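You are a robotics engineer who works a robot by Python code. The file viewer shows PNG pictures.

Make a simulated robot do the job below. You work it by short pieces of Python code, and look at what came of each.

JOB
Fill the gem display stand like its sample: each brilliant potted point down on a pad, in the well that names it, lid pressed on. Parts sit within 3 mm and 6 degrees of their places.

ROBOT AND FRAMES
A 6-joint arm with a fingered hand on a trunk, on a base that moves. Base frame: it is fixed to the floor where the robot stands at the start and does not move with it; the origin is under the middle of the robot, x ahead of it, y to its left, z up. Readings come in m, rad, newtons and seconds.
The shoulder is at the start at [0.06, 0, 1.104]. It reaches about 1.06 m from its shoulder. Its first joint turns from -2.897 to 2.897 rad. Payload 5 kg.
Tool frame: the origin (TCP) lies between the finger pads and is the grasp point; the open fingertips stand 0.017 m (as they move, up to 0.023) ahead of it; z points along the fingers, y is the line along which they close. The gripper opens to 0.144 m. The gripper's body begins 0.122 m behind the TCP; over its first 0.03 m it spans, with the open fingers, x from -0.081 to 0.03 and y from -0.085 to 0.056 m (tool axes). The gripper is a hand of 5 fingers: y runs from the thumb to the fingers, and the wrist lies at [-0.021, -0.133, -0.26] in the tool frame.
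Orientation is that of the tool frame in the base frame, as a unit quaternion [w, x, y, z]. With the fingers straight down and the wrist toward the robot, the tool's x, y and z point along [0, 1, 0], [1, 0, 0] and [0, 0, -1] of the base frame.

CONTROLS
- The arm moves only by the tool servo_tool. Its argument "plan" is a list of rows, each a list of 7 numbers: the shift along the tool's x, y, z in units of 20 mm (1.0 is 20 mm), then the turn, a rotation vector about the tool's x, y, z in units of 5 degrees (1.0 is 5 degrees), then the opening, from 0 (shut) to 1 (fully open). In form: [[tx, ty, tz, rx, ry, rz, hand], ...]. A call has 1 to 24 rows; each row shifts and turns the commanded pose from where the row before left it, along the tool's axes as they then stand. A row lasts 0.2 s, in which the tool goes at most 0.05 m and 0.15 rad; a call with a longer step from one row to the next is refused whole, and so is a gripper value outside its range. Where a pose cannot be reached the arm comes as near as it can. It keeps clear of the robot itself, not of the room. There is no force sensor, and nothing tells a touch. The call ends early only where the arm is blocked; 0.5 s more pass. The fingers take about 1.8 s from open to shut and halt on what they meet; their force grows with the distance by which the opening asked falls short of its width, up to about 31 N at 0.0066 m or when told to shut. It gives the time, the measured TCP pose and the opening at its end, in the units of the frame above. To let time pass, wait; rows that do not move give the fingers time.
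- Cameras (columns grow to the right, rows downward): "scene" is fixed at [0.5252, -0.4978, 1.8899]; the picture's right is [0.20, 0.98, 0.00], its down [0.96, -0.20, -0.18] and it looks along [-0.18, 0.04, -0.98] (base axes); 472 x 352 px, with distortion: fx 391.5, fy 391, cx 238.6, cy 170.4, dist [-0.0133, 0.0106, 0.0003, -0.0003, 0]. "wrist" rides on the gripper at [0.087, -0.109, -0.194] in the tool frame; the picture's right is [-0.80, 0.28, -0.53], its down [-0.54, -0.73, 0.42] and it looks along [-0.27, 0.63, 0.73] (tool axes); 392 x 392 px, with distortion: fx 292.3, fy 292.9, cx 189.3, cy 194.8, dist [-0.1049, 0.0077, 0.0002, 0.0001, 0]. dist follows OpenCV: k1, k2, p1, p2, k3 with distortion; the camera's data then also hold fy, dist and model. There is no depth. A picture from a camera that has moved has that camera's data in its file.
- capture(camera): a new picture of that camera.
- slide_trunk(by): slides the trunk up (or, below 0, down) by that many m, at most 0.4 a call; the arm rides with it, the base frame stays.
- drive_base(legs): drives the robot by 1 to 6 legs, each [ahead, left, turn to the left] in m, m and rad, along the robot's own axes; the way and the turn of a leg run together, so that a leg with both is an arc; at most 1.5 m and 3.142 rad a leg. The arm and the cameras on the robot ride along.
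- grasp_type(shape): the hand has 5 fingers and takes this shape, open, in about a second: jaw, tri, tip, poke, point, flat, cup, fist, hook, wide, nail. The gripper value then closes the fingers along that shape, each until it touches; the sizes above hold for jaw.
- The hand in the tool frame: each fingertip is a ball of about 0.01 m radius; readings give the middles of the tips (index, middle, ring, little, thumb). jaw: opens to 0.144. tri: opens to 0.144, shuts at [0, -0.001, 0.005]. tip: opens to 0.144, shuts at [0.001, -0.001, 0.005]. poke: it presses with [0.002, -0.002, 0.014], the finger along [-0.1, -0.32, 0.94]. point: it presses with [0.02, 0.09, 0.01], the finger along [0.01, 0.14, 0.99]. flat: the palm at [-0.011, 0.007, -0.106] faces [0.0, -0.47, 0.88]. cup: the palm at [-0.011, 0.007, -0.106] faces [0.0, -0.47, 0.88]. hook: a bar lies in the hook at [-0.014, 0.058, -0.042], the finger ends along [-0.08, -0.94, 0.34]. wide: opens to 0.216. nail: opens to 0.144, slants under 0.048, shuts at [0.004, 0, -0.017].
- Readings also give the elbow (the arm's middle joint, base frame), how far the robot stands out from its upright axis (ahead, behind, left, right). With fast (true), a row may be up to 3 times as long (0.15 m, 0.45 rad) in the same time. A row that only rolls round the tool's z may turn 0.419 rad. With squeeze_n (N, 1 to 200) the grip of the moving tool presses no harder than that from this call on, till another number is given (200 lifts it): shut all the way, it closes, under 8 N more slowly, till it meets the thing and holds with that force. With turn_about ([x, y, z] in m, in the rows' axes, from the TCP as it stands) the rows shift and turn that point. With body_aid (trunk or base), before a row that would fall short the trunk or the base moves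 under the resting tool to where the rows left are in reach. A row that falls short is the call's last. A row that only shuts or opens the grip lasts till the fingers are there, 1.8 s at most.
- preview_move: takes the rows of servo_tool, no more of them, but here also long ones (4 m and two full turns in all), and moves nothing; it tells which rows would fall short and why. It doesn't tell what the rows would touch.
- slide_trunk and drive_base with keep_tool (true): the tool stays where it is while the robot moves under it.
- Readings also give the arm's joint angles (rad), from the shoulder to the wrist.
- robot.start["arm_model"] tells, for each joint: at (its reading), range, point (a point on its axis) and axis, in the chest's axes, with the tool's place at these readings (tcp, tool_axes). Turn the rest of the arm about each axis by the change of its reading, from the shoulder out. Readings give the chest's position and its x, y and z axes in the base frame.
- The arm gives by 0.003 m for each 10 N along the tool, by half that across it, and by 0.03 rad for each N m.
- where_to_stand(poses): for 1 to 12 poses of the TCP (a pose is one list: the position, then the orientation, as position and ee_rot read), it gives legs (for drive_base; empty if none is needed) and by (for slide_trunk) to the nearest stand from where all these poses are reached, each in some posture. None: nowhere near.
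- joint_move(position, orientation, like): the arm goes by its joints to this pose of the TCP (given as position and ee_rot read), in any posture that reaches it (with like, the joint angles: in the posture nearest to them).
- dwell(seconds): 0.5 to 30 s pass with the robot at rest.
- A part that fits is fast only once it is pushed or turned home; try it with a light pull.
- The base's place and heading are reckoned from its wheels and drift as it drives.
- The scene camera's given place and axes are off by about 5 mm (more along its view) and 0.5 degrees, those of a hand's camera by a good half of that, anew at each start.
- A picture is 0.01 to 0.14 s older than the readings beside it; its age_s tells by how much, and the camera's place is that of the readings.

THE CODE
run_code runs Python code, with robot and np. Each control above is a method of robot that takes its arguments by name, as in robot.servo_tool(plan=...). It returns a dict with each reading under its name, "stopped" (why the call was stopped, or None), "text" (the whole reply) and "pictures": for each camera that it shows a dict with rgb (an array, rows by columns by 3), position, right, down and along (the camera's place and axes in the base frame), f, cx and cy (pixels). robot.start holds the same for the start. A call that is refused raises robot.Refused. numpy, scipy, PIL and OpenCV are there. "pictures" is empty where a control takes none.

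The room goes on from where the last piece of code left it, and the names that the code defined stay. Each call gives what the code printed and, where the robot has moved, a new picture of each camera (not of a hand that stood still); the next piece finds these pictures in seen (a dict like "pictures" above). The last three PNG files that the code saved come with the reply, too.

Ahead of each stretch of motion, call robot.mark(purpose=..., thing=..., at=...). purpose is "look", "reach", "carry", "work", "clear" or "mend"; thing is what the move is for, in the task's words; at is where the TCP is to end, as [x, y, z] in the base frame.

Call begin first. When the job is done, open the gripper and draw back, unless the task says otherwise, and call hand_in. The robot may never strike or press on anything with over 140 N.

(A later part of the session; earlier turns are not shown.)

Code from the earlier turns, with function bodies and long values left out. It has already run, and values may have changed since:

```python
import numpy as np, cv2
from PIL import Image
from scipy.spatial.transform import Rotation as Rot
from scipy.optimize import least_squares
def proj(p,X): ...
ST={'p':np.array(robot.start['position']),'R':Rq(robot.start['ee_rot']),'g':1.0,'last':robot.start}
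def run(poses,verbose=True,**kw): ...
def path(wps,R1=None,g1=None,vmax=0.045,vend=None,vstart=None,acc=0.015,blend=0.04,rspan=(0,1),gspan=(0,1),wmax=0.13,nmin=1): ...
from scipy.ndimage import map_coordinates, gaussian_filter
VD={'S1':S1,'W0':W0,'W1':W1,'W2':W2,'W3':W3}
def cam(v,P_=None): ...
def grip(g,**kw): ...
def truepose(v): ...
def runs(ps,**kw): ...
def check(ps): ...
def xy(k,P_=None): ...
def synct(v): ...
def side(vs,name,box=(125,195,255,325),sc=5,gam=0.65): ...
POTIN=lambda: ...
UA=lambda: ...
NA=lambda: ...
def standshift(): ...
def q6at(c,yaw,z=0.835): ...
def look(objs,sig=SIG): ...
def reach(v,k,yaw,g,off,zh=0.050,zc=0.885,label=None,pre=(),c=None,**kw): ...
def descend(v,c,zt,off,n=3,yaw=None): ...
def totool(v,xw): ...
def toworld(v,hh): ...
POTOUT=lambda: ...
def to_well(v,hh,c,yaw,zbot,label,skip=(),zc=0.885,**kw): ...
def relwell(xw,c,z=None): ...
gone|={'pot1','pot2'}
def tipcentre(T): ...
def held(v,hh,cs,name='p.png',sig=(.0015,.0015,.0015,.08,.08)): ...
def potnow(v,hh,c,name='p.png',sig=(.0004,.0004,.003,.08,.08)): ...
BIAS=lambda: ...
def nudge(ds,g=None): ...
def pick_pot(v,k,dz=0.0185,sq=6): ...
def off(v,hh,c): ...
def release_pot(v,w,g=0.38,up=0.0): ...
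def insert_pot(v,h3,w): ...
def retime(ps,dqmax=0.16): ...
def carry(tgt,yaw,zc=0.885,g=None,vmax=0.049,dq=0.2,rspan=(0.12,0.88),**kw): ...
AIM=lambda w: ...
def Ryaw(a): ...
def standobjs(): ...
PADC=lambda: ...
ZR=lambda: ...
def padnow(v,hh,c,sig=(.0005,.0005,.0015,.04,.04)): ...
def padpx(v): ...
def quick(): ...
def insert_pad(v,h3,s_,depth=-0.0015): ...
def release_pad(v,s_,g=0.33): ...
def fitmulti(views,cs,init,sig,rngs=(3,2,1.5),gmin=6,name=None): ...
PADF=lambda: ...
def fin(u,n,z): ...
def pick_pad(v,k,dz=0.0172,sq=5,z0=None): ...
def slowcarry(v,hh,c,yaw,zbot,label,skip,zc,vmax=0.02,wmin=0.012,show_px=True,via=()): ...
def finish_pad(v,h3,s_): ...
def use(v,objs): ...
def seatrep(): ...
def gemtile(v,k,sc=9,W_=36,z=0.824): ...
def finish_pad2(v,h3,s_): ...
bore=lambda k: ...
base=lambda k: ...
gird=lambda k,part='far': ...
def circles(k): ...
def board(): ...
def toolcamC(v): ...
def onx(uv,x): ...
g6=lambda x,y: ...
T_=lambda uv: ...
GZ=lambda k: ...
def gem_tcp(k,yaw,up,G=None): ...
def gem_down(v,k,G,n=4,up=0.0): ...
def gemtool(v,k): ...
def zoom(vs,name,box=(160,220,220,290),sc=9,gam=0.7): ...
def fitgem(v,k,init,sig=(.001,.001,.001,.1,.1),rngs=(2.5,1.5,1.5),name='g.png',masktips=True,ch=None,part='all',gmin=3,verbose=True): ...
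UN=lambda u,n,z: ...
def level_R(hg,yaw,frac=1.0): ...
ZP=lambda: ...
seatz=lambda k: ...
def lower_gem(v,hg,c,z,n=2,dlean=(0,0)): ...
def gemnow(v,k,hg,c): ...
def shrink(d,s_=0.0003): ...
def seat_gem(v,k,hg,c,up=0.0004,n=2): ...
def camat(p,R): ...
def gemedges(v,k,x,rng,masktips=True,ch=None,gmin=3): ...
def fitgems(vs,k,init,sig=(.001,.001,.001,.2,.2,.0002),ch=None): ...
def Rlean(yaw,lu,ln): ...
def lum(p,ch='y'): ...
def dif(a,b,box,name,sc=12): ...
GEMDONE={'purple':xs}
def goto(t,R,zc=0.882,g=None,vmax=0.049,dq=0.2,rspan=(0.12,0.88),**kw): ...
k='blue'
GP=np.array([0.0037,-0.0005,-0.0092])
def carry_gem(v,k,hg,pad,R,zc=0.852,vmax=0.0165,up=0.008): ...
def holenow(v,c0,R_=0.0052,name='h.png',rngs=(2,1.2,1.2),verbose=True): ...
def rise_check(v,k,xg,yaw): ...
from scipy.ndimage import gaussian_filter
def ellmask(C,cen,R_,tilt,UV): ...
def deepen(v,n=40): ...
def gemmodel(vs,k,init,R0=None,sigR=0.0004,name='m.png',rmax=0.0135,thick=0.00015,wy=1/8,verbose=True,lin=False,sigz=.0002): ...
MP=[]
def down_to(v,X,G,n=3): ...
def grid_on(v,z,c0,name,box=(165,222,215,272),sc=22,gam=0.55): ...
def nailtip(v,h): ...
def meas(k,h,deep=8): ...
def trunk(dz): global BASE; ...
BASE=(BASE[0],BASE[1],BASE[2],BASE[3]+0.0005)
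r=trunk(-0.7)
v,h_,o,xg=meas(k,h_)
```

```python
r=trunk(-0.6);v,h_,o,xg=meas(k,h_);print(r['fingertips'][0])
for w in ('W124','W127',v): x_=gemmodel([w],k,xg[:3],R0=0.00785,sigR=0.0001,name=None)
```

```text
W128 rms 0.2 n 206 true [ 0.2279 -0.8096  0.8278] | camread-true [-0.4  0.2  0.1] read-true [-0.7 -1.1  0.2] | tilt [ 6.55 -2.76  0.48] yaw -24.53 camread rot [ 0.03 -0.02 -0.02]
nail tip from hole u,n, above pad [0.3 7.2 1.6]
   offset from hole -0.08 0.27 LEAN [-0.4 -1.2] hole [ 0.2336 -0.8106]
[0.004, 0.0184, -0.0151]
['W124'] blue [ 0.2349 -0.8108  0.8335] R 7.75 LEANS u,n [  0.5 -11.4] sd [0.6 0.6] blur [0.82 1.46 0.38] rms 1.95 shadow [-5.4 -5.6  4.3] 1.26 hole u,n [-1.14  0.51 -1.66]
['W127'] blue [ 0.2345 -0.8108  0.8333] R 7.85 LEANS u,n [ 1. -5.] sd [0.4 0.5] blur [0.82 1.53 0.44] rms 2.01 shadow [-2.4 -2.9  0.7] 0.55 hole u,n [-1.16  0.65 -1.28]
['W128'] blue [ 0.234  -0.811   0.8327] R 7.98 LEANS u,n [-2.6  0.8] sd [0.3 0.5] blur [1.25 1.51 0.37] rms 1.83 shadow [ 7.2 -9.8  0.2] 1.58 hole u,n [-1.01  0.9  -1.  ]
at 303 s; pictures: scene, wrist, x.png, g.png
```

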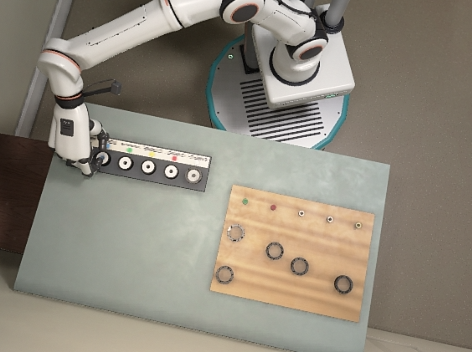

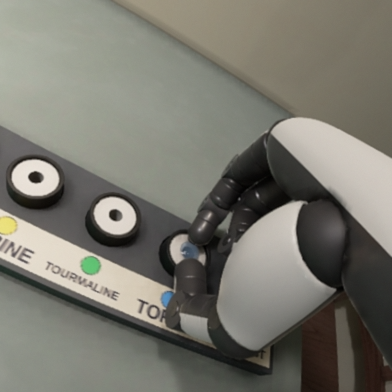

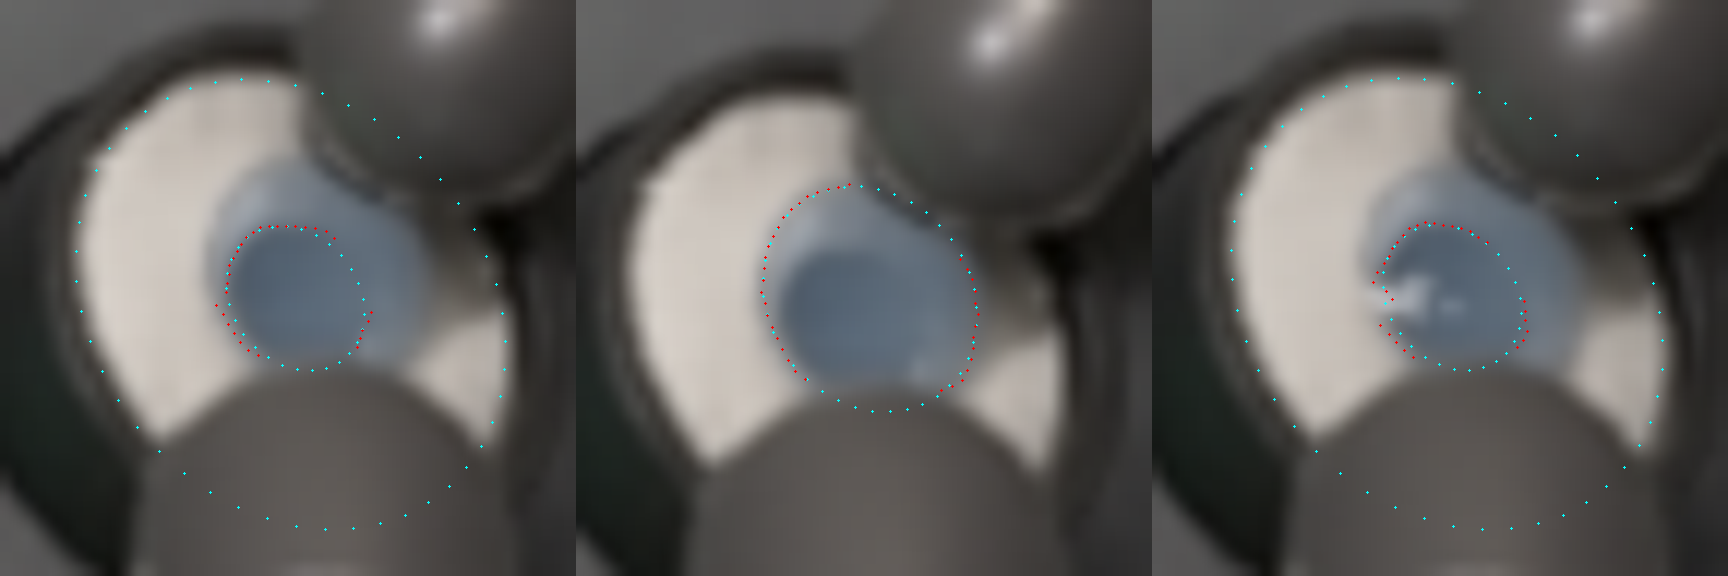

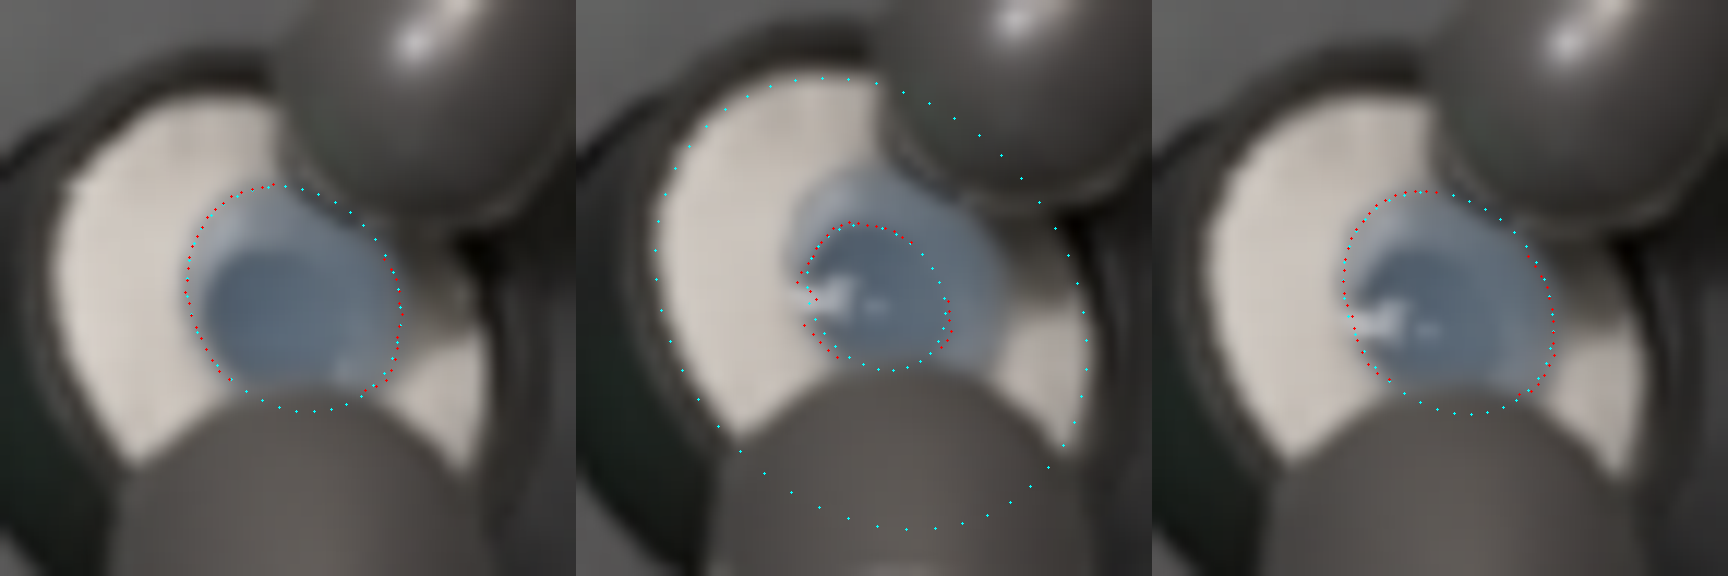

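```python
robot.mark(purpose='clear',thing='topaz brilliant',at=[ST['p'][0],ST['p'][1],0.882])
r=trunk(3.0);v,h_,o,xg=meas(k,h_)
def rise_check(v,k,xg,yaw,lean=-2):
    synct(v)
    ps=path([np.r_[xg[:2]-0.003*UA()[:2]-0.001*NA()[:2],0.882]],Rlean(yaw,lean,0),0.115,vmax=0.02,acc=0.008,vstart=0.004,rspan=(0.3,1),gspan=(0.4,1))
    r=run(ps);w=look(standobjs());deepen(w,10)
    x=fitgem(w,k,np.r_[xg[:2],seatz(k)],sig=(.001,.001,.0003,.2,.2),masktips=False)
    xs=fitgems([w],k,x[:3],sig=(.001,.001,.0003,.2,.2,.0004));xm=gemmodel([w],k,xs[:3]);xm=gemmodel([w],k,xs[:3],lin=True);return w,xm
v,xs=rise_check(v,k,xg,-24);relwell(xs[:5],xy('well2'),seatz(k));GEMDONE[k]=xs[:6]
```

```text
W129 rms 0.19 n 208 true [ 0.228  -0.8096  0.8317] | camread-true [-0.6  0.6 -0.3] read-true [-0.6  0.1 -1. ] | tilt [ 6.53 -2.68  0.48] yaw -24.5 camread rot [ 0.02 -0.01  0.01]
nail tip from hole u,n, above pad [0.4 7.  5.5]
   offset from hole -0.14 -0.0 LEAN [-0.4  0.2] hole [ 0.2339 -0.8107]
t 304.7 n 5 pos [0.2327, -0.8128, 0.8809] err mm [ 0.9  0.4 -1.1] rot deg [-0.02 -0.11 -0.11] w 0.0159 stop None
W130 rms 0.2 n 192 true [ 0.2325 -0.8133  0.8809] | camread-true [-0.1 -0.9 -0.1] read-true [ 0.2  0.5 -0. ] | tilt [ 1.81 -1.11  0.15] yaw -24.32 camread rot [-0.03  0.01  0.  ]
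W130 blue [ 0.2337 -0.8105  0.8333] leans u,n [-2.4  1.2] sd [1.2 1.5] n 60 rms 0.14 | in tool [ 1.3 -3.5 47.5]
['W130'] blue [ 0.2337 -0.8105  0.8333] R 7.95 leans u,n [-3.6  2.4] sd [1.5 1.5] [0.12 0.17 0.3 ] n [60]
['W130'] blue [ 0.2339 -0.8102  0.8333] R 7.83 LEANS u,n [-2.5  1.9] sd [0.3 0.3] blur [0.78 1.34 0.18] rms 1.21 shadow [-0.8 -2.3  0. ] 1.07 hole u,n [-1.13  0.11 -1.07]
['W130'] blue [ 0.2339 -0.8103  0.8332] R 7.69 LEANS u,n [-1.8  0.8] sd [0.4 0.3] blur [0.9  1.4  0.22] rms 1.18 shadow [-0.9 -2.3  0.1] 0.3 hole u,n [-0.57  0.57 -1.06]
   rel place u,n,z mm [-0.1 -1.  -0.1] top leans to u,n deg [-1.8  0.8]
at 305 s; pictures: scene, wrist, x.png, g.png, m.png
```

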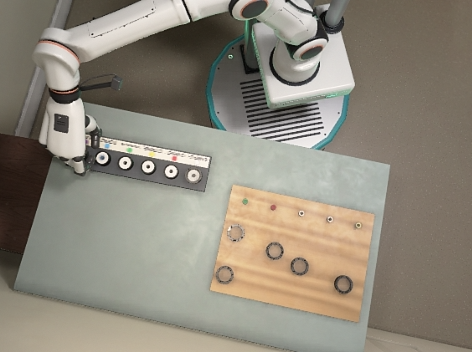

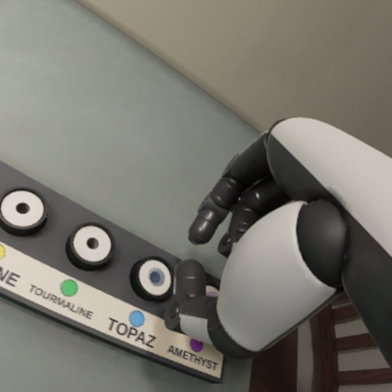

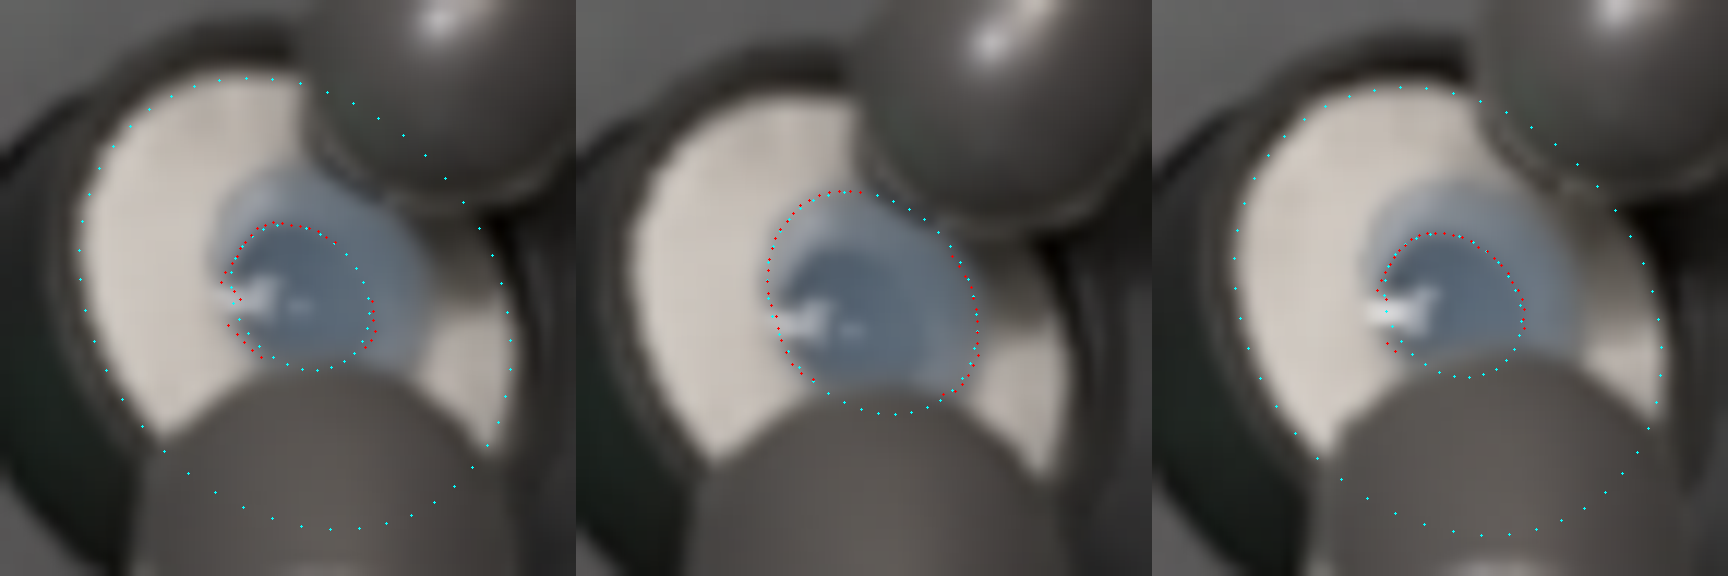

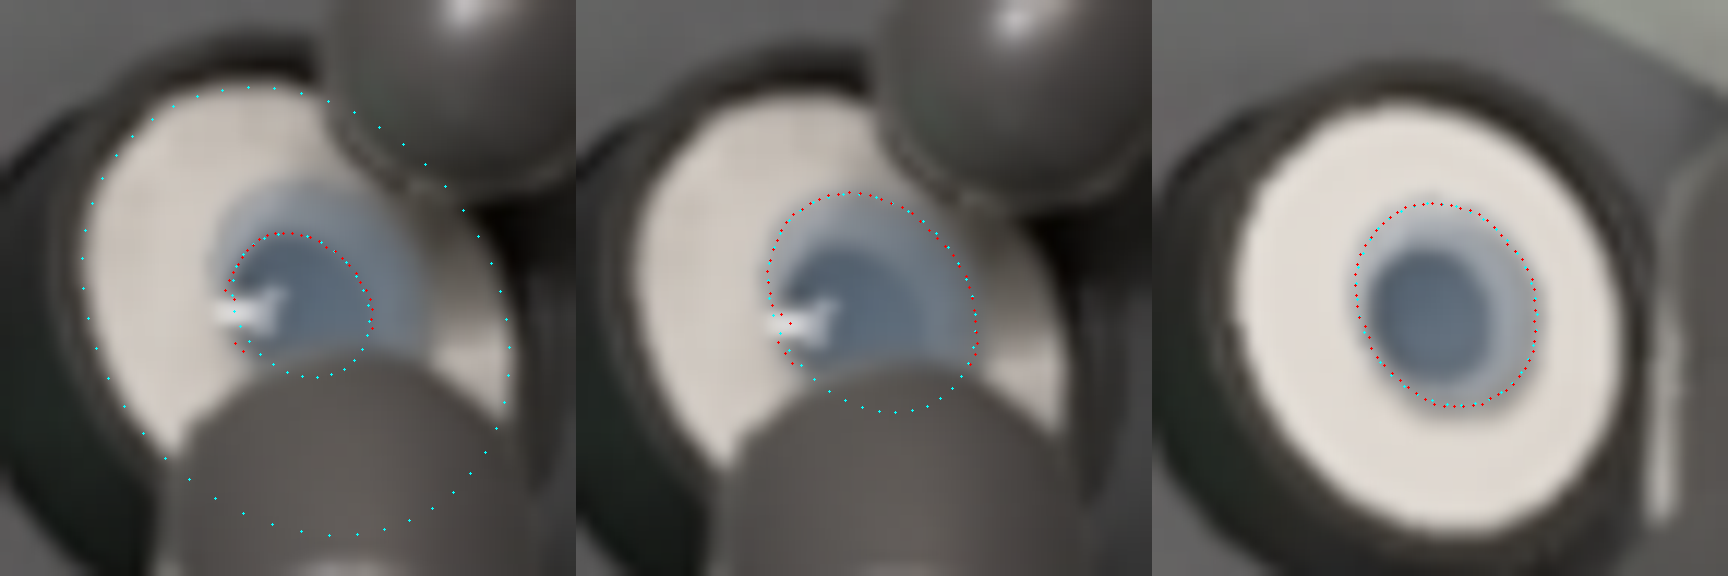

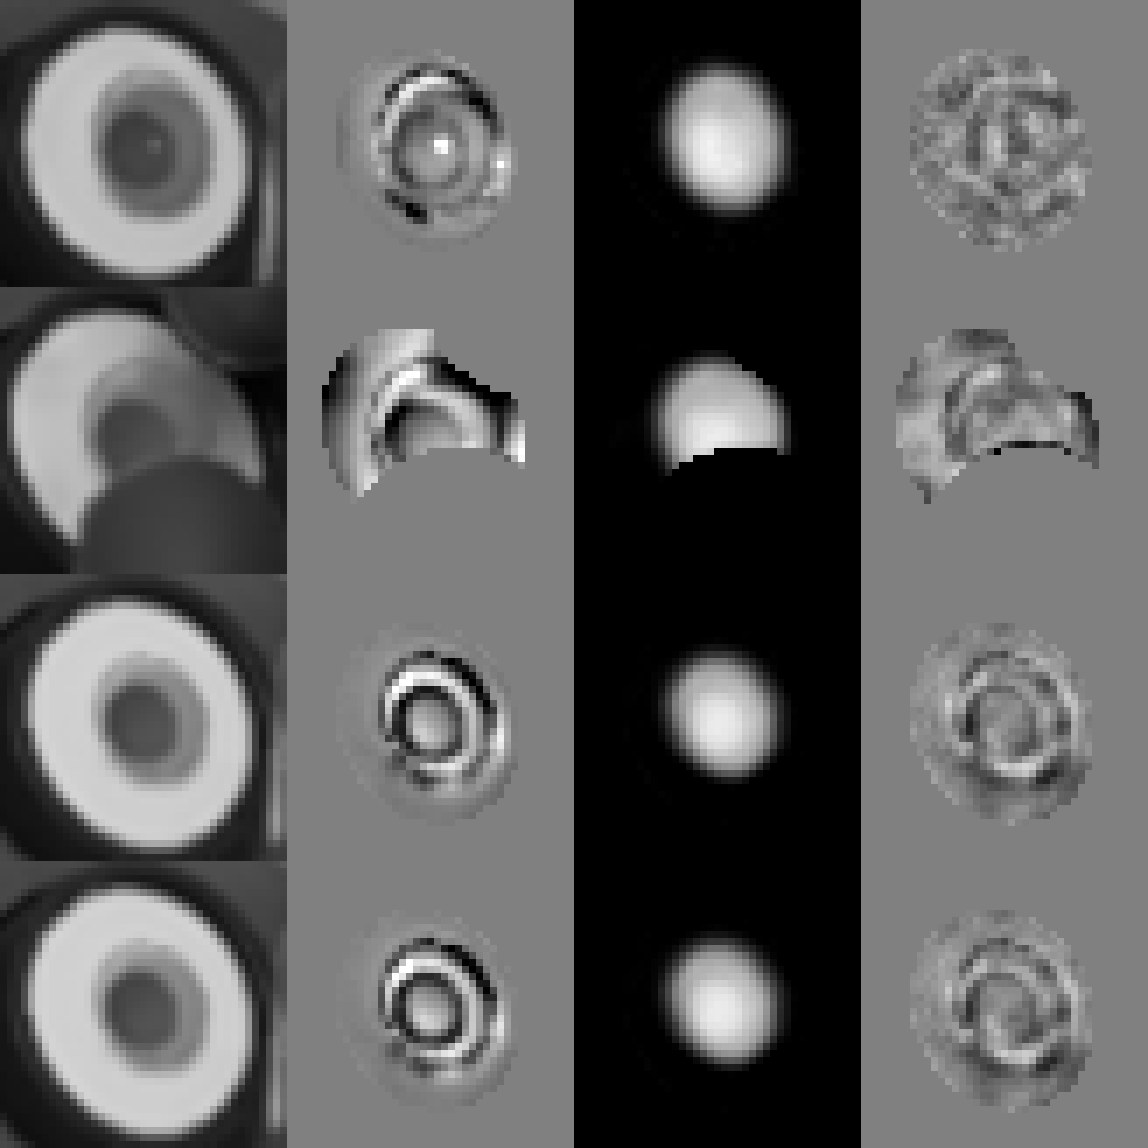

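```python
def reach_gem(v,k,yaw=-22,lean=-2,up=0.017):
    synct(v);Rg=Rlean(yaw,lean,0);t=np.r_[xy(k),GZ(k)+up]-Rg@GP
    ps=goto(t,Rg,g=0.11);print(len(ps));assert check(ps)
    robot.mark(purpose='reach',thing=NAME[k]+' brilliant',at=list(t-[0,0,up]))
    r=runs(ps);v=look(board());gemtool(v,k);return v
NAME=dict(green='tourmaline',red='garnet',yellow='citrine')
k='green';GP=np.array([0.0038,-0.0005,-0.0091])
v=reach_gem(v,k)
x_=fitgem(v,k,np.r_[xy(k),GZ(k)],sig=(.001,.001,.0003,.1,.1))
```

```text
13
13 every row is in reach | min q6 0.66 max dq [0.1  0.09 0.   0.12 0.05 0.07 0.14]
t 307.7 n 13 pos [0.4244, -0.4528, 0.8317] err mm [-2.6  0.5 -2.5] rot deg [-0.19  0.3   0.37] w 0.016 stop None
W131 rms 0.1 n 224 true [ 0.4245 -0.453   0.8318] | camread-true [ 0.5  1.6 -0.1] read-true [-0.1  0.2 -0.1] | tilt [ 1.73 -0.6   0.13] yaw -21.83 camread rot [-0.01 -0.02  0.05]
girdle in tool [4.  1.  5.6]
W131 green [ 0.4275 -0.4496  0.8264] leans u,n [-0.8 -1.2] sd [1.4 1.8] n 39 rms 0.15 | in tool [4.1 1.2 5.6]
at 308 s; pictures: scene, wrist, g.png
```

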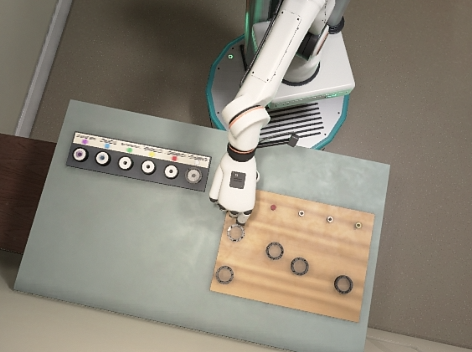

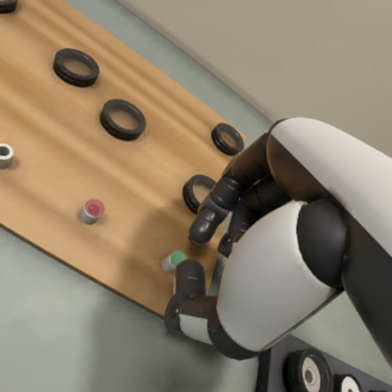

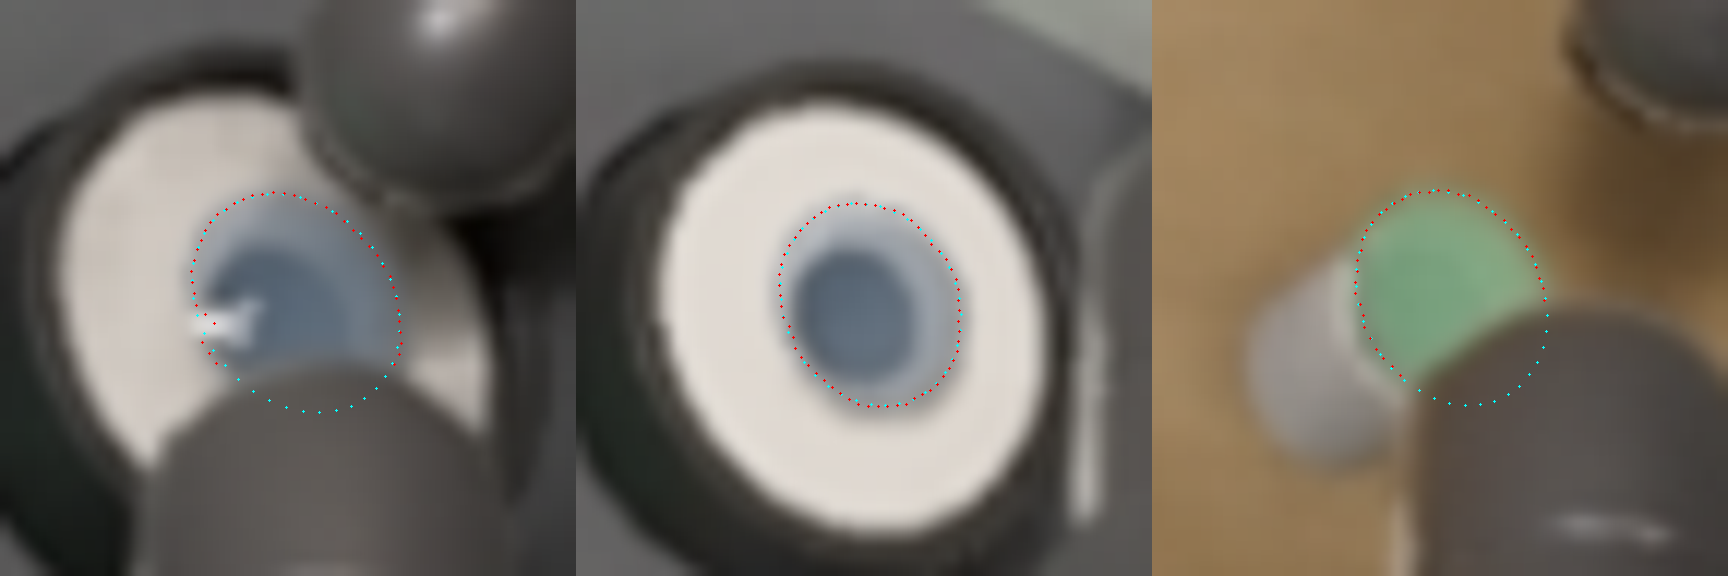

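```python
X=np.r_[xy(k),GZ(k)]
r=run(down_to(v,X,GP,4));v=look(board());gemtool(v,k);print(r['fingertips'][0],r['fingertips'][4])
xg=fitgem(v,k,X,sig=(.001,.001,.0003,.1,.1))
xs=fitgems(['W131',v],k,xg[:3],sig=(.001,.001,.0005,.2,.2,.0005))
```

```text
t 308.8 n 4 pos [0.4278, -0.4533, 0.8187] err mm [ 1.1 -0.   1.5] rot deg [-0.06  0.16  0.06] w 0.016 stop None
W132 rms 0.1 n 209 true [ 0.4271 -0.4528  0.8185] | camread-true [ 0.1 -0.1  0.3] read-true [ 0.7 -0.5  0.2] | tilt [ 1.74 -0.49  0.12] yaw -21.83 camread rot [-0.03 -0.06 -0.01]
girdle in tool [ 3.3 -0.4 -7.9]
[0.005, 0.0177, -0.0154] [0.0025, -0.0193, -0.0171]
W132 green [ 0.4277 -0.45    0.8264] leans u,n [ 2.2 -2.4] sd [1.2 2.1] n 41 rms 0.16 | in tool [ 3.1  0.1 -7.8]
['W131', 'W132'] green [ 0.4274 -0.4497  0.8267] R 7.58 leans u,n [ 1.1 -1.5] sd [2.2 1.6] [0.27 0.35 0.53] n [39, 40]
at 309 s; pictures: scene, wrist, g.png
```

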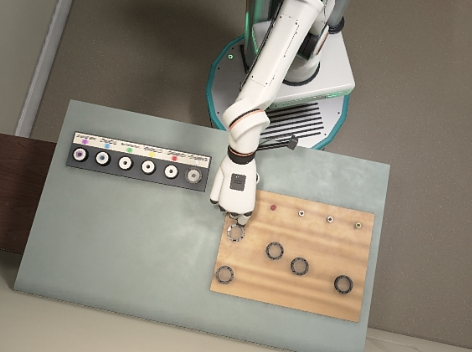

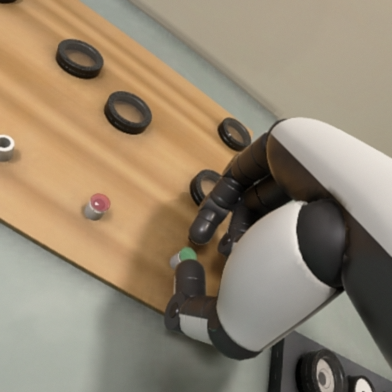

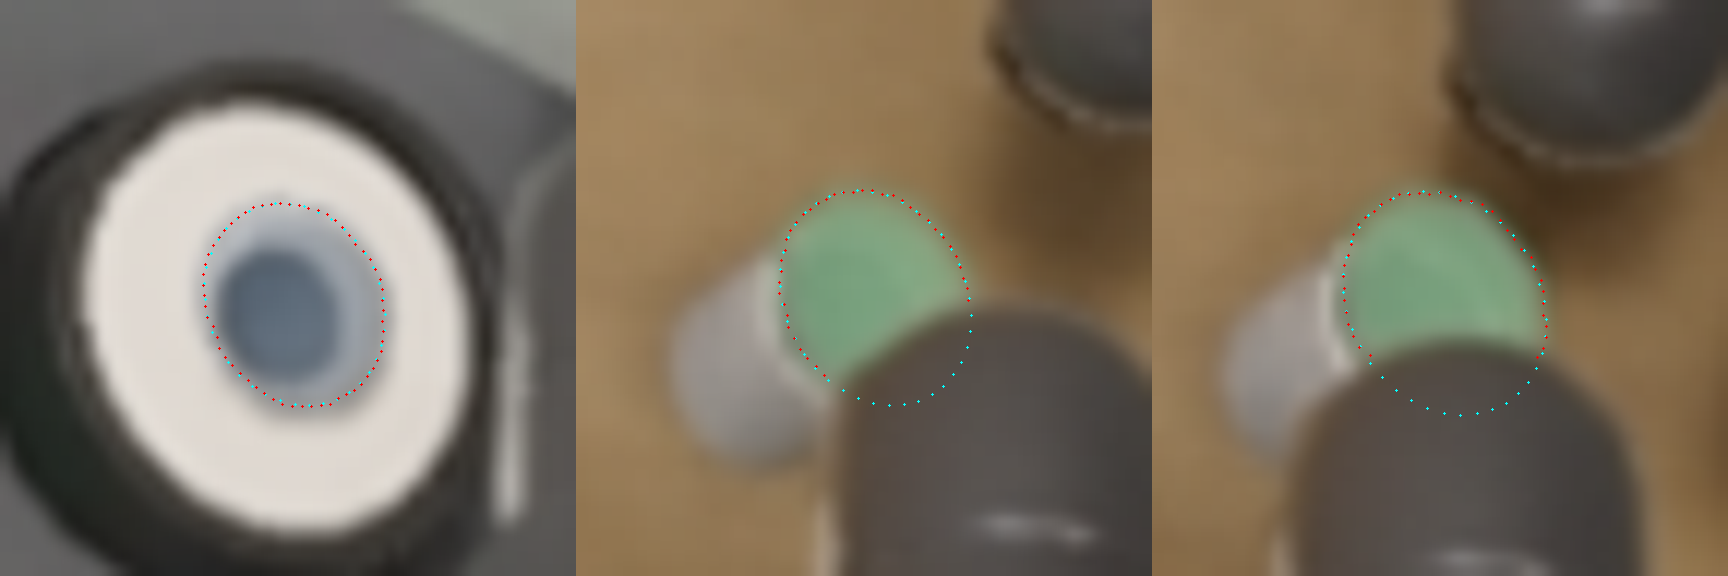

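```python
r=trunk(-1.0);v=look(board());g_=gemtool(v,k)
if g_[2]<-0.0085:
    r=run(grip(0)+grip(0),squeeze_n=3);v=look(board());gemtool(v,k);print(r['fingertips'][0],r['fingertips'][4])
xg=fitgem(v,k,X,sig=(.001,.001,.0003,.2,.2));relwell(xg,xy(k),GZ(k))
```

```text
W133 rms 0.1 n 207 true [ 0.4273 -0.4528  0.8182] | camread-true [ 0.2 -0.   0.2] read-true [ 0.9 -0.6  0.1] | tilt [ 1.73 -0.54  0.12] yaw -21.83 camread rot [-0.03 -0.04 -0.02]
girdle in tool [ 3.2 -0.7 -8.1]
W133 green [ 0.4277 -0.45    0.8264] leans u,n [ 2.3 -3.6] sd [1.2 2.4] n 40 rms 0.13 | in tool [ 3.  -0.2 -8.1]
   rel place u,n,z mm [-0.2  0.5  0. ] top leans to u,n deg [ 2.3 -3.6]
at 309 s; pictures: scene, wrist, g.png
```

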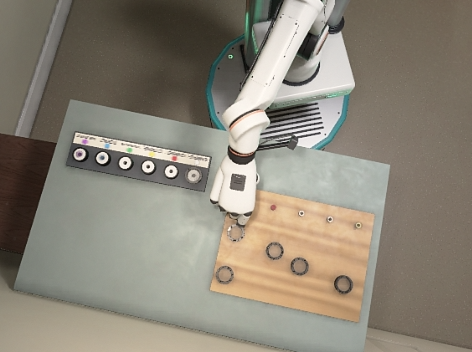

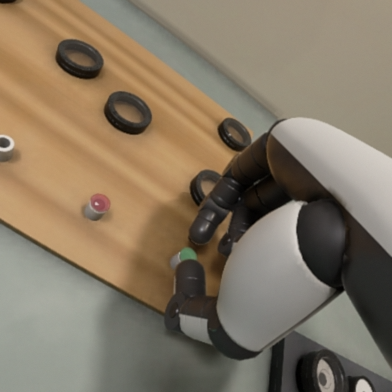

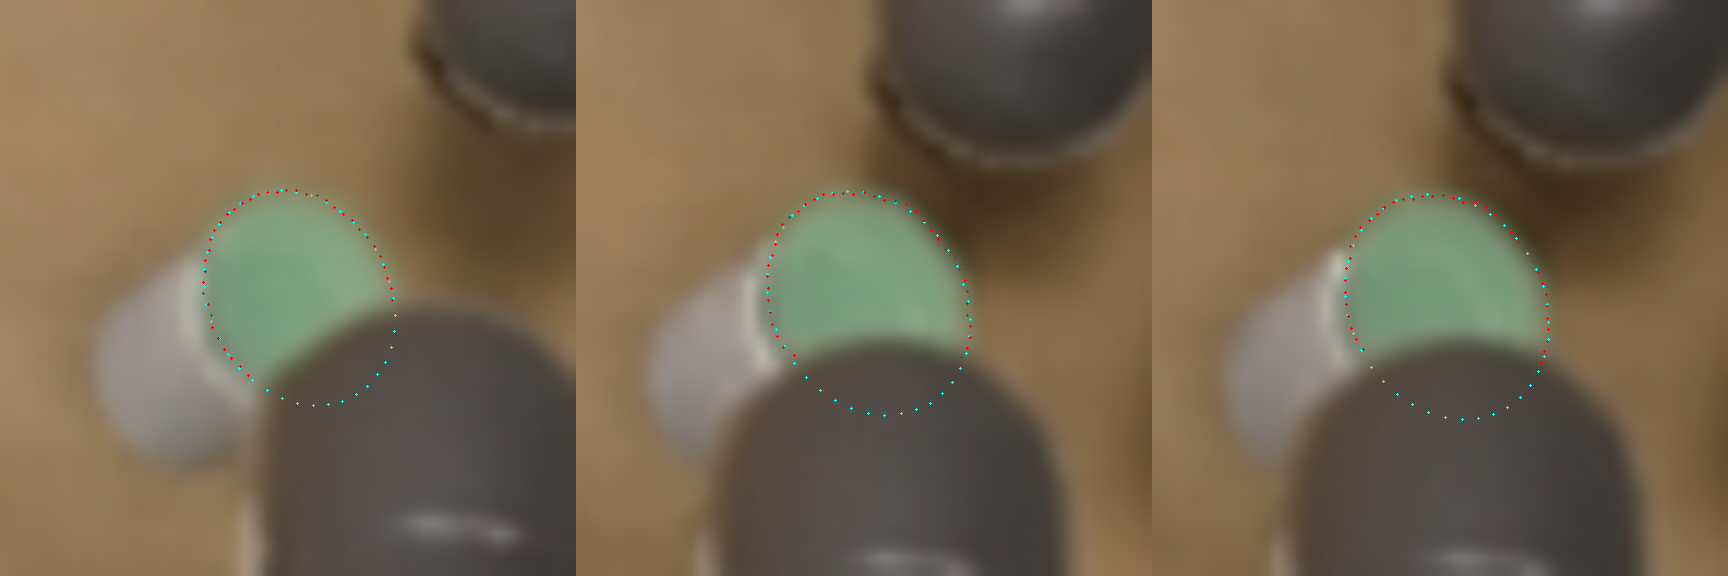

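```python
r=trunk(-0.6);v=look(board());g_=gemtool(v,k)
if g_[2]<-0.0084:
    r=run(grip(0)+grip(0),squeeze_n=3);v=look(board());gemtool(v,k);print(r['fingertips'][0],r['fingertips'][4])
xg=fitgem(v,k,X,sig=(.001,.001,.0003,.2,.2));relwell(xg,xy(k),GZ(k))
```

```text
W134 rms 0.1 n 204 true [ 0.4279 -0.453   0.8174] | camread-true [ 0.6  0.7 -0.9] read-true [ 0.3 -0.6  0.3] | tilt [ 1.76 -0.57  0.13] yaw -21.83 camread rot [ 0.01 -0.02  0.  ]
girdle in tool [ 3.2 -1.2 -9. ]
t 311.1 n 2 pos [0.4282, -0.4536, 0.8178] err mm [ 1.5 -0.3  0.6] rot deg [-0.06  0.16  0.06] w 0.0075 stop None
W135 rms 0.1 n 204 true [ 0.4278 -0.453   0.8175] | camread-true [ 0.6  0.7 -0.9] read-true [ 0.4 -0.6  0.3] | tilt [ 1.75 -0.58  0.13] yaw -21.84 camread rot [ 0.01 -0.02  0.  ]
girdle in tool [ 3.3 -1.1 -8.9]
[0.0052, 0.0129, -0.0154] [0.0034, -0.0153, -0.0183]
W135 green [ 0.4292 -0.4505  0.8265] leans u,n [13.4 -7. ] sd [2.4 7.4] n 19 rms 0.13 | in tool [ 3.2  1.  -8.8]
   rel place u,n,z mm [-0.1  2.1  0.1] top leans to u,n deg [13.4 -7. ]
at 311 s; pictures: scene, wrist, g.png
```

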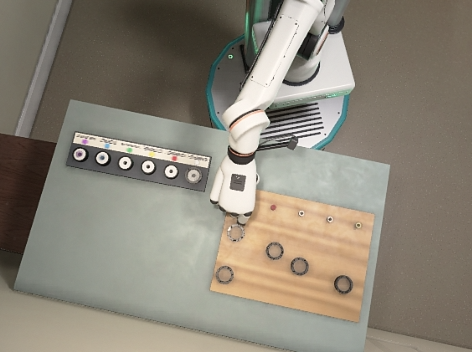

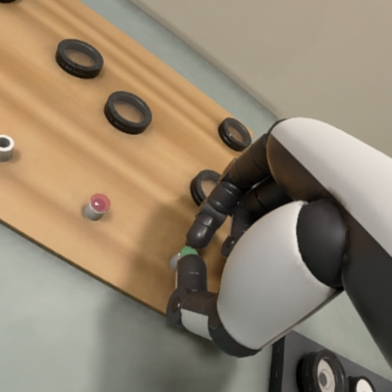

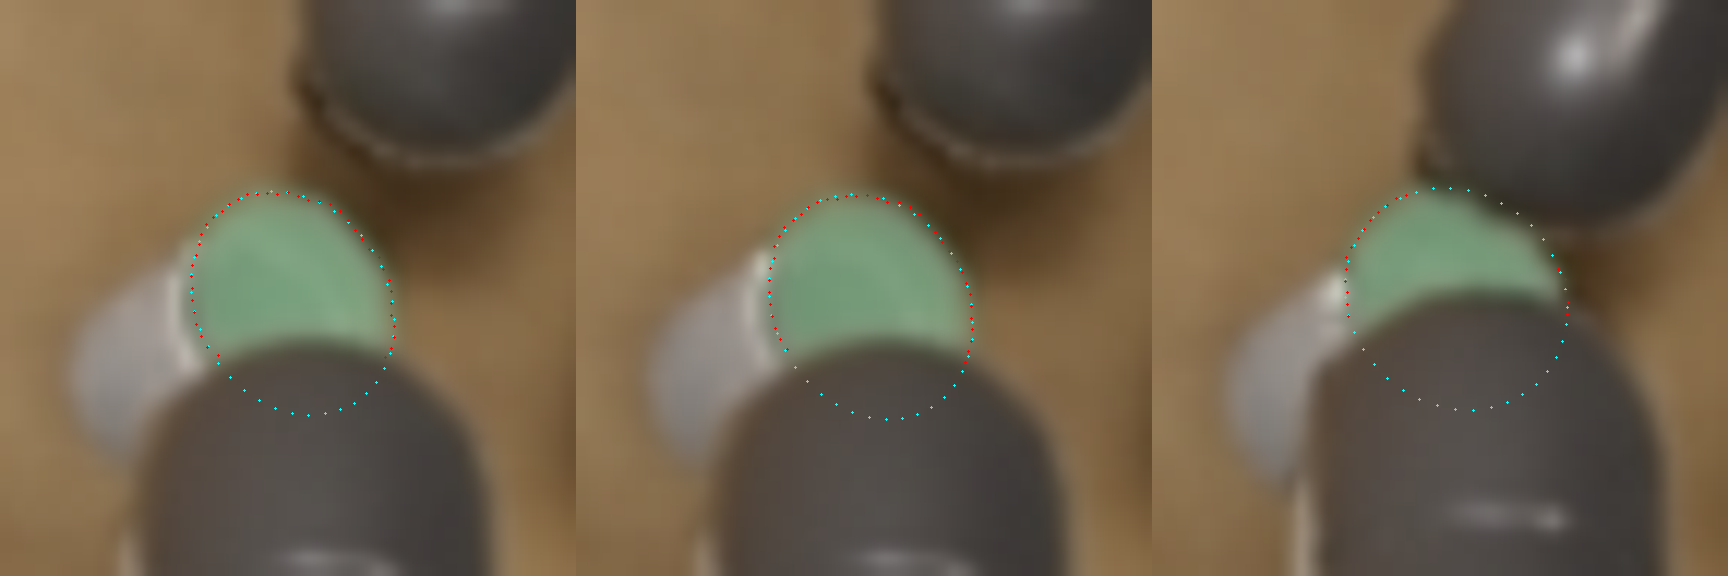

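```python
synct(v);gone.add(k)
robot.mark(purpose='carry',thing='tourmaline brilliant',at=list(np.r_[xy('inpad3'),seatz(k)-0.007]))
r=run(nudge([(0,0,1.5),(0,0,3.5),(0,0,6),(0,0,4)]));v=look(board());deepen(v,12);print(r['fingertips'][0],r['fingertips'][4])
tp,tR=truepose(v)
xg=fitgem(v,k,tp+tR@[0.0039,0.0,-0.0102],sig=(.001,.001,.0003,.2,.2))
side(['W134','W135',v],'b.png',box=(160,228,216,284),sc=10)
```

```text
t 312.3 n 4 pos [0.4272, -0.4523, 0.8327] err mm [-0.6  0.7  0.2] rot deg [-0.02  0.03  0.08] w 0.0075 stop None
W136 rms 0.1 n 219 true [ 0.4282 -0.4535  0.8326] | camread-true [1.1 0.4 0.7] read-true [-1.   1.2  0.1] | tilt [ 1.74 -0.62  0.13] yaw -21.82 camread rot [-0.03 -0.08 -0.01]
[0.0052, 0.0129, -0.0154] [0.0034, -0.0153, -0.0183]
W136 green [ 0.4289 -0.4501  0.8429] leans u,n [14.7 -4. ] sd [2.3 6.9] n 19 rms 0.03 | in tool [  3.8   0.  -10.2]
at 312 s; pictures: scene, wrist, g.png, b.png
```

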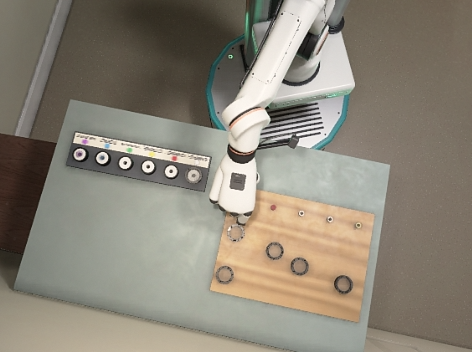

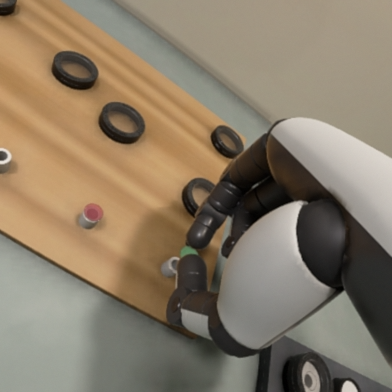

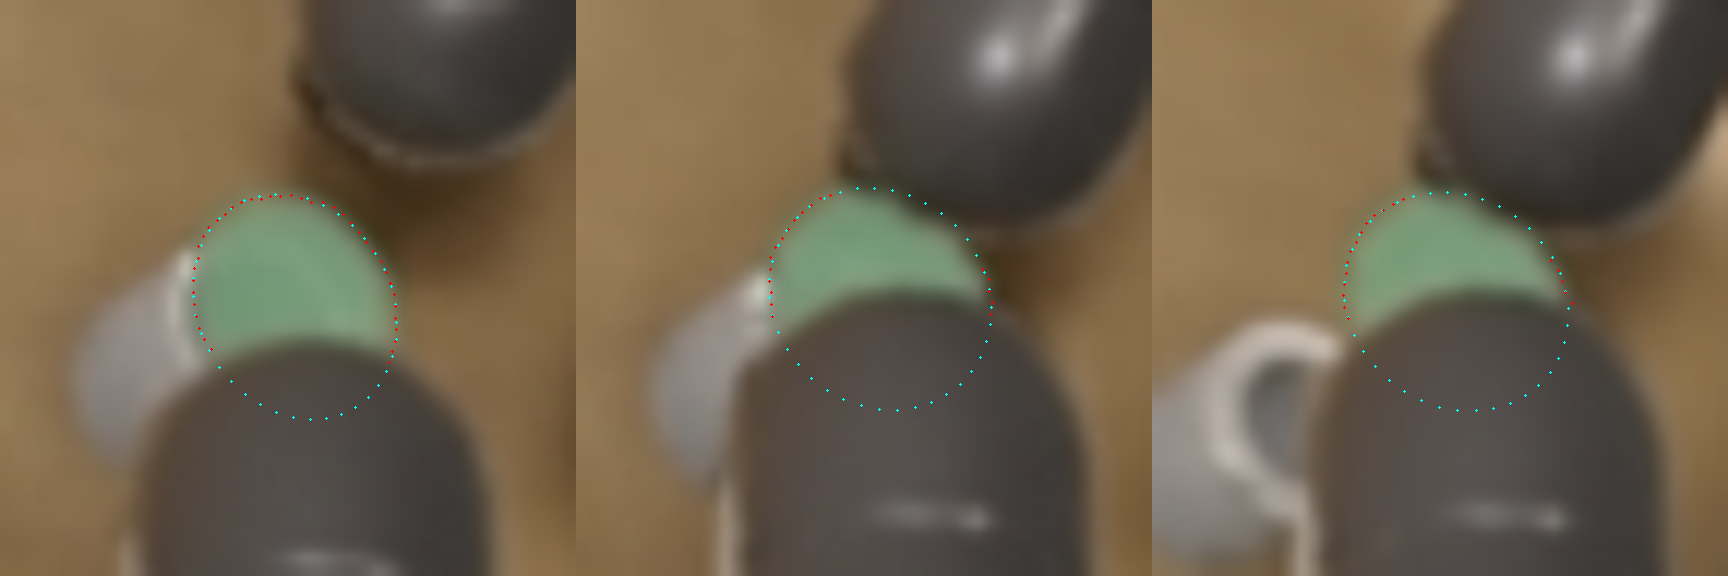

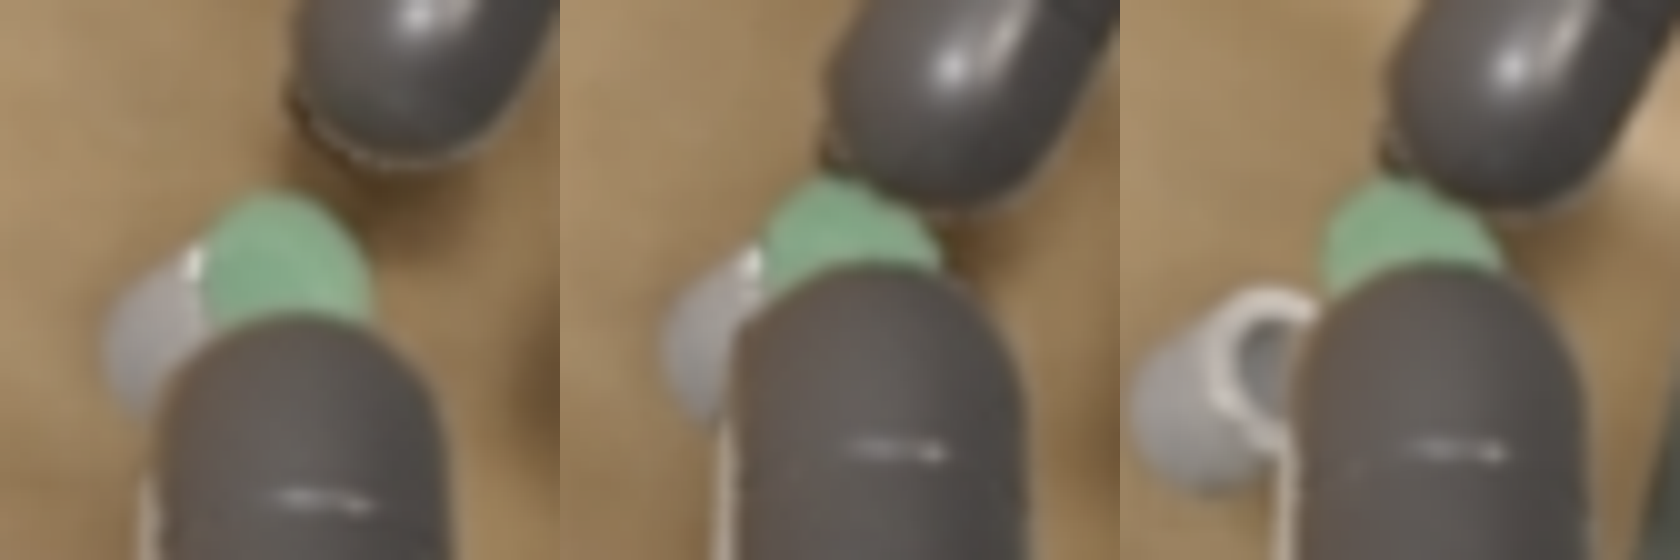

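```python
def circfit(L,c0,r0,angs,rng=2.5):
    x=np.r_[c0,r0];x0=x.copy()
    for it in range(3):
        nr=np.c_[np.cos(angs),np.sin(angs)];uv=x[:2]+x[2]*nr;ts=np.arange(-rng-.5,rng+.51,.1);sp=uv[:,None]+ts[None,:,None]*nr[:,None]
        I=map_coordinates(L,[sp[...,1],sp[...,0]],order=3);G=I[:,10:]-I[:,:-10];j=G.argmax(1);ok=(G.max(1)>6)&(j>0)&(j<G.shape[1]-1);u=(uv+ts[5:-5][j][:,None]*nr)[ok]
        x=least_squares(lambda x:np.r_[(np.linalg.norm(u-x[:2],axis=1)-x[2])/.2,(x-x0)/[2,2,.7]],x,loss='soft_l1').x;rng=1.5
    return x
def inhand(v,k,X0,R0,bg='wood',sigR=0.00005,sigb=0.05,blur=1.35,name='m.png',verbose=True):
    p=VD[v];C=cam(v);tp,tR=truepose(v);SS=4;W_=15;cc=np.round(proj(C,X0[:3])).astype(int);L=lum(p)
    th=proj(C,tp+tR@p['tips'][4]);ix=proj(C,tp+tR@p['tips'][0])
    T=circfit(L,th,14.0,np.radians(np.linspace(-150,-45,22)));Ix=circfit(L,ix,11.3,np.radians(np.linspace(75,150,16)))
    ys,xs_=np.mgrid[cc[1]-W_:cc[1]+W_+1,cc[0]-W_:cc[0]+W_+1];n_=(2*W_+1)*SS;o=(np.arange(n_)+.5)/SS-.5;UVs=np.stack(np.meshgrid(cc[0]-W_+o,cc[1]-W_+o),-1)
    st=lambda s:np.clip(s*SS+.5,0,1);Occ=np.maximum(st(T[2]-np.linalg.norm(UVs-T[:2],axis=-1)),st(Ix[2]-np.linalg.norm(UVs-Ix[:2],axis=-1)))
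    a=p['rgbf'][ys,xs_];Y=a@[.299,.587,.114];UV=np.stack([xs_,ys],-1).astype(float);dg=ellmask(C,X0[:3],R0,(0,0),UV);occ=Occ.reshape(2*W_+1,SS,-1,SS).mean((1,3))
    out=(dg<-3.5)&(gaussian_filter(occ,1.5)<.02);ins=(dg>2)&(gaussian_filter(occ,1.)<.1)
    if bg=='wood':
        w=np.median((a-Y[...,None])[out&(ys<cc[1])],0);nv=np.cross(w,[1,1,1.]);nv/=np.linalg.norm(nv);I=a@nv
    else:
        s=out&(Y>np.percentile(Y[out],60));pn=a[s].mean(0);pn/=pn@[.299,.587,.114];d=a-Y[...,None]*pn;g=d[ins].mean(0);I=d@g/np.linalg.norm(g)
    I=I*25/I[ins].mean();ok=(dg>-4.5);Ys=map_coordinates(gaussian_filter(L,.5),[UVs[...,1],UVs[...,0]],order=1);Yin=Y[ins].mean()
    def model(x):
        ax=Rot.from_rotvec([x[3],x[4],0]).apply([0,0,1.]);M=st(np.maximum(ellmask(C,x[:3]+ax*.00015,x[5],x[3:5],UVs),ellmask(C,x[:3]-ax*.00015,x[5],x[3:5],UVs)))*(1-Occ)
        B=np.stack([1+0*M,M,Occ,M*(UVs[...,0]-cc[0])/10,M*(UVs[...,1]-cc[1])/10],-1);B=gaussian_filter(B,(x[6]*SS,x[6]*SS,0),mode='nearest').reshape(2*W_+1,SS,-1,SS,5).mean((1,3))
        A=B[ok];co=np.linalg.solve(A.T@A+np.diag([0,0,0,.3,.3])+1e-4*np.eye(5),A.T@I[ok]);return B@co
    x0=np.r_[X0[:3],0,0,R0,blur];sg=np.r_[.001,.001,.0001,.3,.3,sigR,sigb];res=lambda z:np.r_[(model(x0+z*sg)-I)[ok]/0.6,z]
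    z0=np.zeros(7);z0[3:5]=np.r_[X0,0,0][3:5]/.3
    so=least_squares(res,z0,loss='soft_l1',f_scale=2,jac=lambda z:(lambda f0:np.stack([(res(z+0.02*np.eye(7)[i])-f0)/0.02 for i in range(7)],1))(res(z)),max_nfev=20);x=x0+so.x*sg
    sd=np.sqrt(np.diag(np.linalg.inv(so.jac.T@so.jac)))*sg;ax=np.array([x[4],-x[3],0])
    if verbose: print(v,k,'R',round(x[5]*1e3,2),'blur',round(x[6],2),'LEANS u,n',np.degrees([ax@UA(),ax@NA()]).round(1),'sd',np.degrees(sd[3:5]).round(1),'rms',round(np.sqrt(np.mean(so.fun**2)),2),'in tool',(tR.T@(x[:3]-tp)*1e3).round(1),'thumb',(T-np.r_[th,0]).round(1),'index',(Ix-np.r_[ix,0]).round(1))
    if name:
        Mo=model(x);MP.append(cv2.resize(np.clip(np.hstack([Y*(1-.5*occ),I*8,Mo*8,128+(I-Mo)*30*ok]),0,255).astype(np.uint8),(1148,287),interpolation=cv2.INTER_NEAREST));Image.fromarray(np.vstack(MP[-4:])).save(name)
    return x
for w in ('W131','W132','W133','W134'): x_=inhand(w,k,np.r_[xy(k),GZ(k)],0.0074,sigR=0.0004,sigb=0.2)
for w in ('W135','W136'):
    tp,tR=truepose(w);x_=inhand(w,k,tp+tR@[0.0038,0,-0.0102],0.0074)
```

```text
W131 green R 7.11 blur 1.37 LEANS u,n [ 1.1 -2.9] sd [0.7 0.6] rms 1.19 in tool [4.4 1.2 5.6] thumb [ 1.1 -0.2 16.3] index [-0.3 -1.3 11.4]
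W132 green R 7.23 blur 1.3 LEANS u,n [ 3.  -0.4] sd [0.6 0.4] rms 0.96 in tool [ 3.3 -0.  -7.8] thumb [ 1.3 -1.8 15.2] index [-0.4 -1.2 11.3]
W133 green R 7.1 blur 1.3 LEANS u,n [ 5.4 -0.3] sd [0.6 0.4] rms 1.01 in tool [ 3.2 -0.1 -8. ] thumb [ 1.3 -1.9 15.1] index [-0.2 -1.5 11.6]
W134 green R 7.18 blur 1.32 LEANS u,n [ 2.9 -0.4] sd [0.6 0.4] rms 0.94 in tool [ 3.4 -0.8 -8.9] thumb [ 1.3 -1.9 15.1] index [-0.4 -1.3 11.3]
W135 green R 7.36 blur 1.28 LEANS u,n [ 5.2 -4. ] sd [0.7 0.9] rms 1.11 in tool [  3.9  -0.4 -10.2] thumb [ 1.  -1.8 14.5] index [ 0.1 -2.4 13. ]
W136 green R 7.34 blur 1.28 LEANS u,n [9.2 0.1] sd [0.7 0.7] rms 0.94 in tool [  3.9  -0.3 -10.2] thumb [ 1.3 -2.3 14. ] index [ 0.5 -2.8 13.5]
at 312 s; pictures: m.png
```

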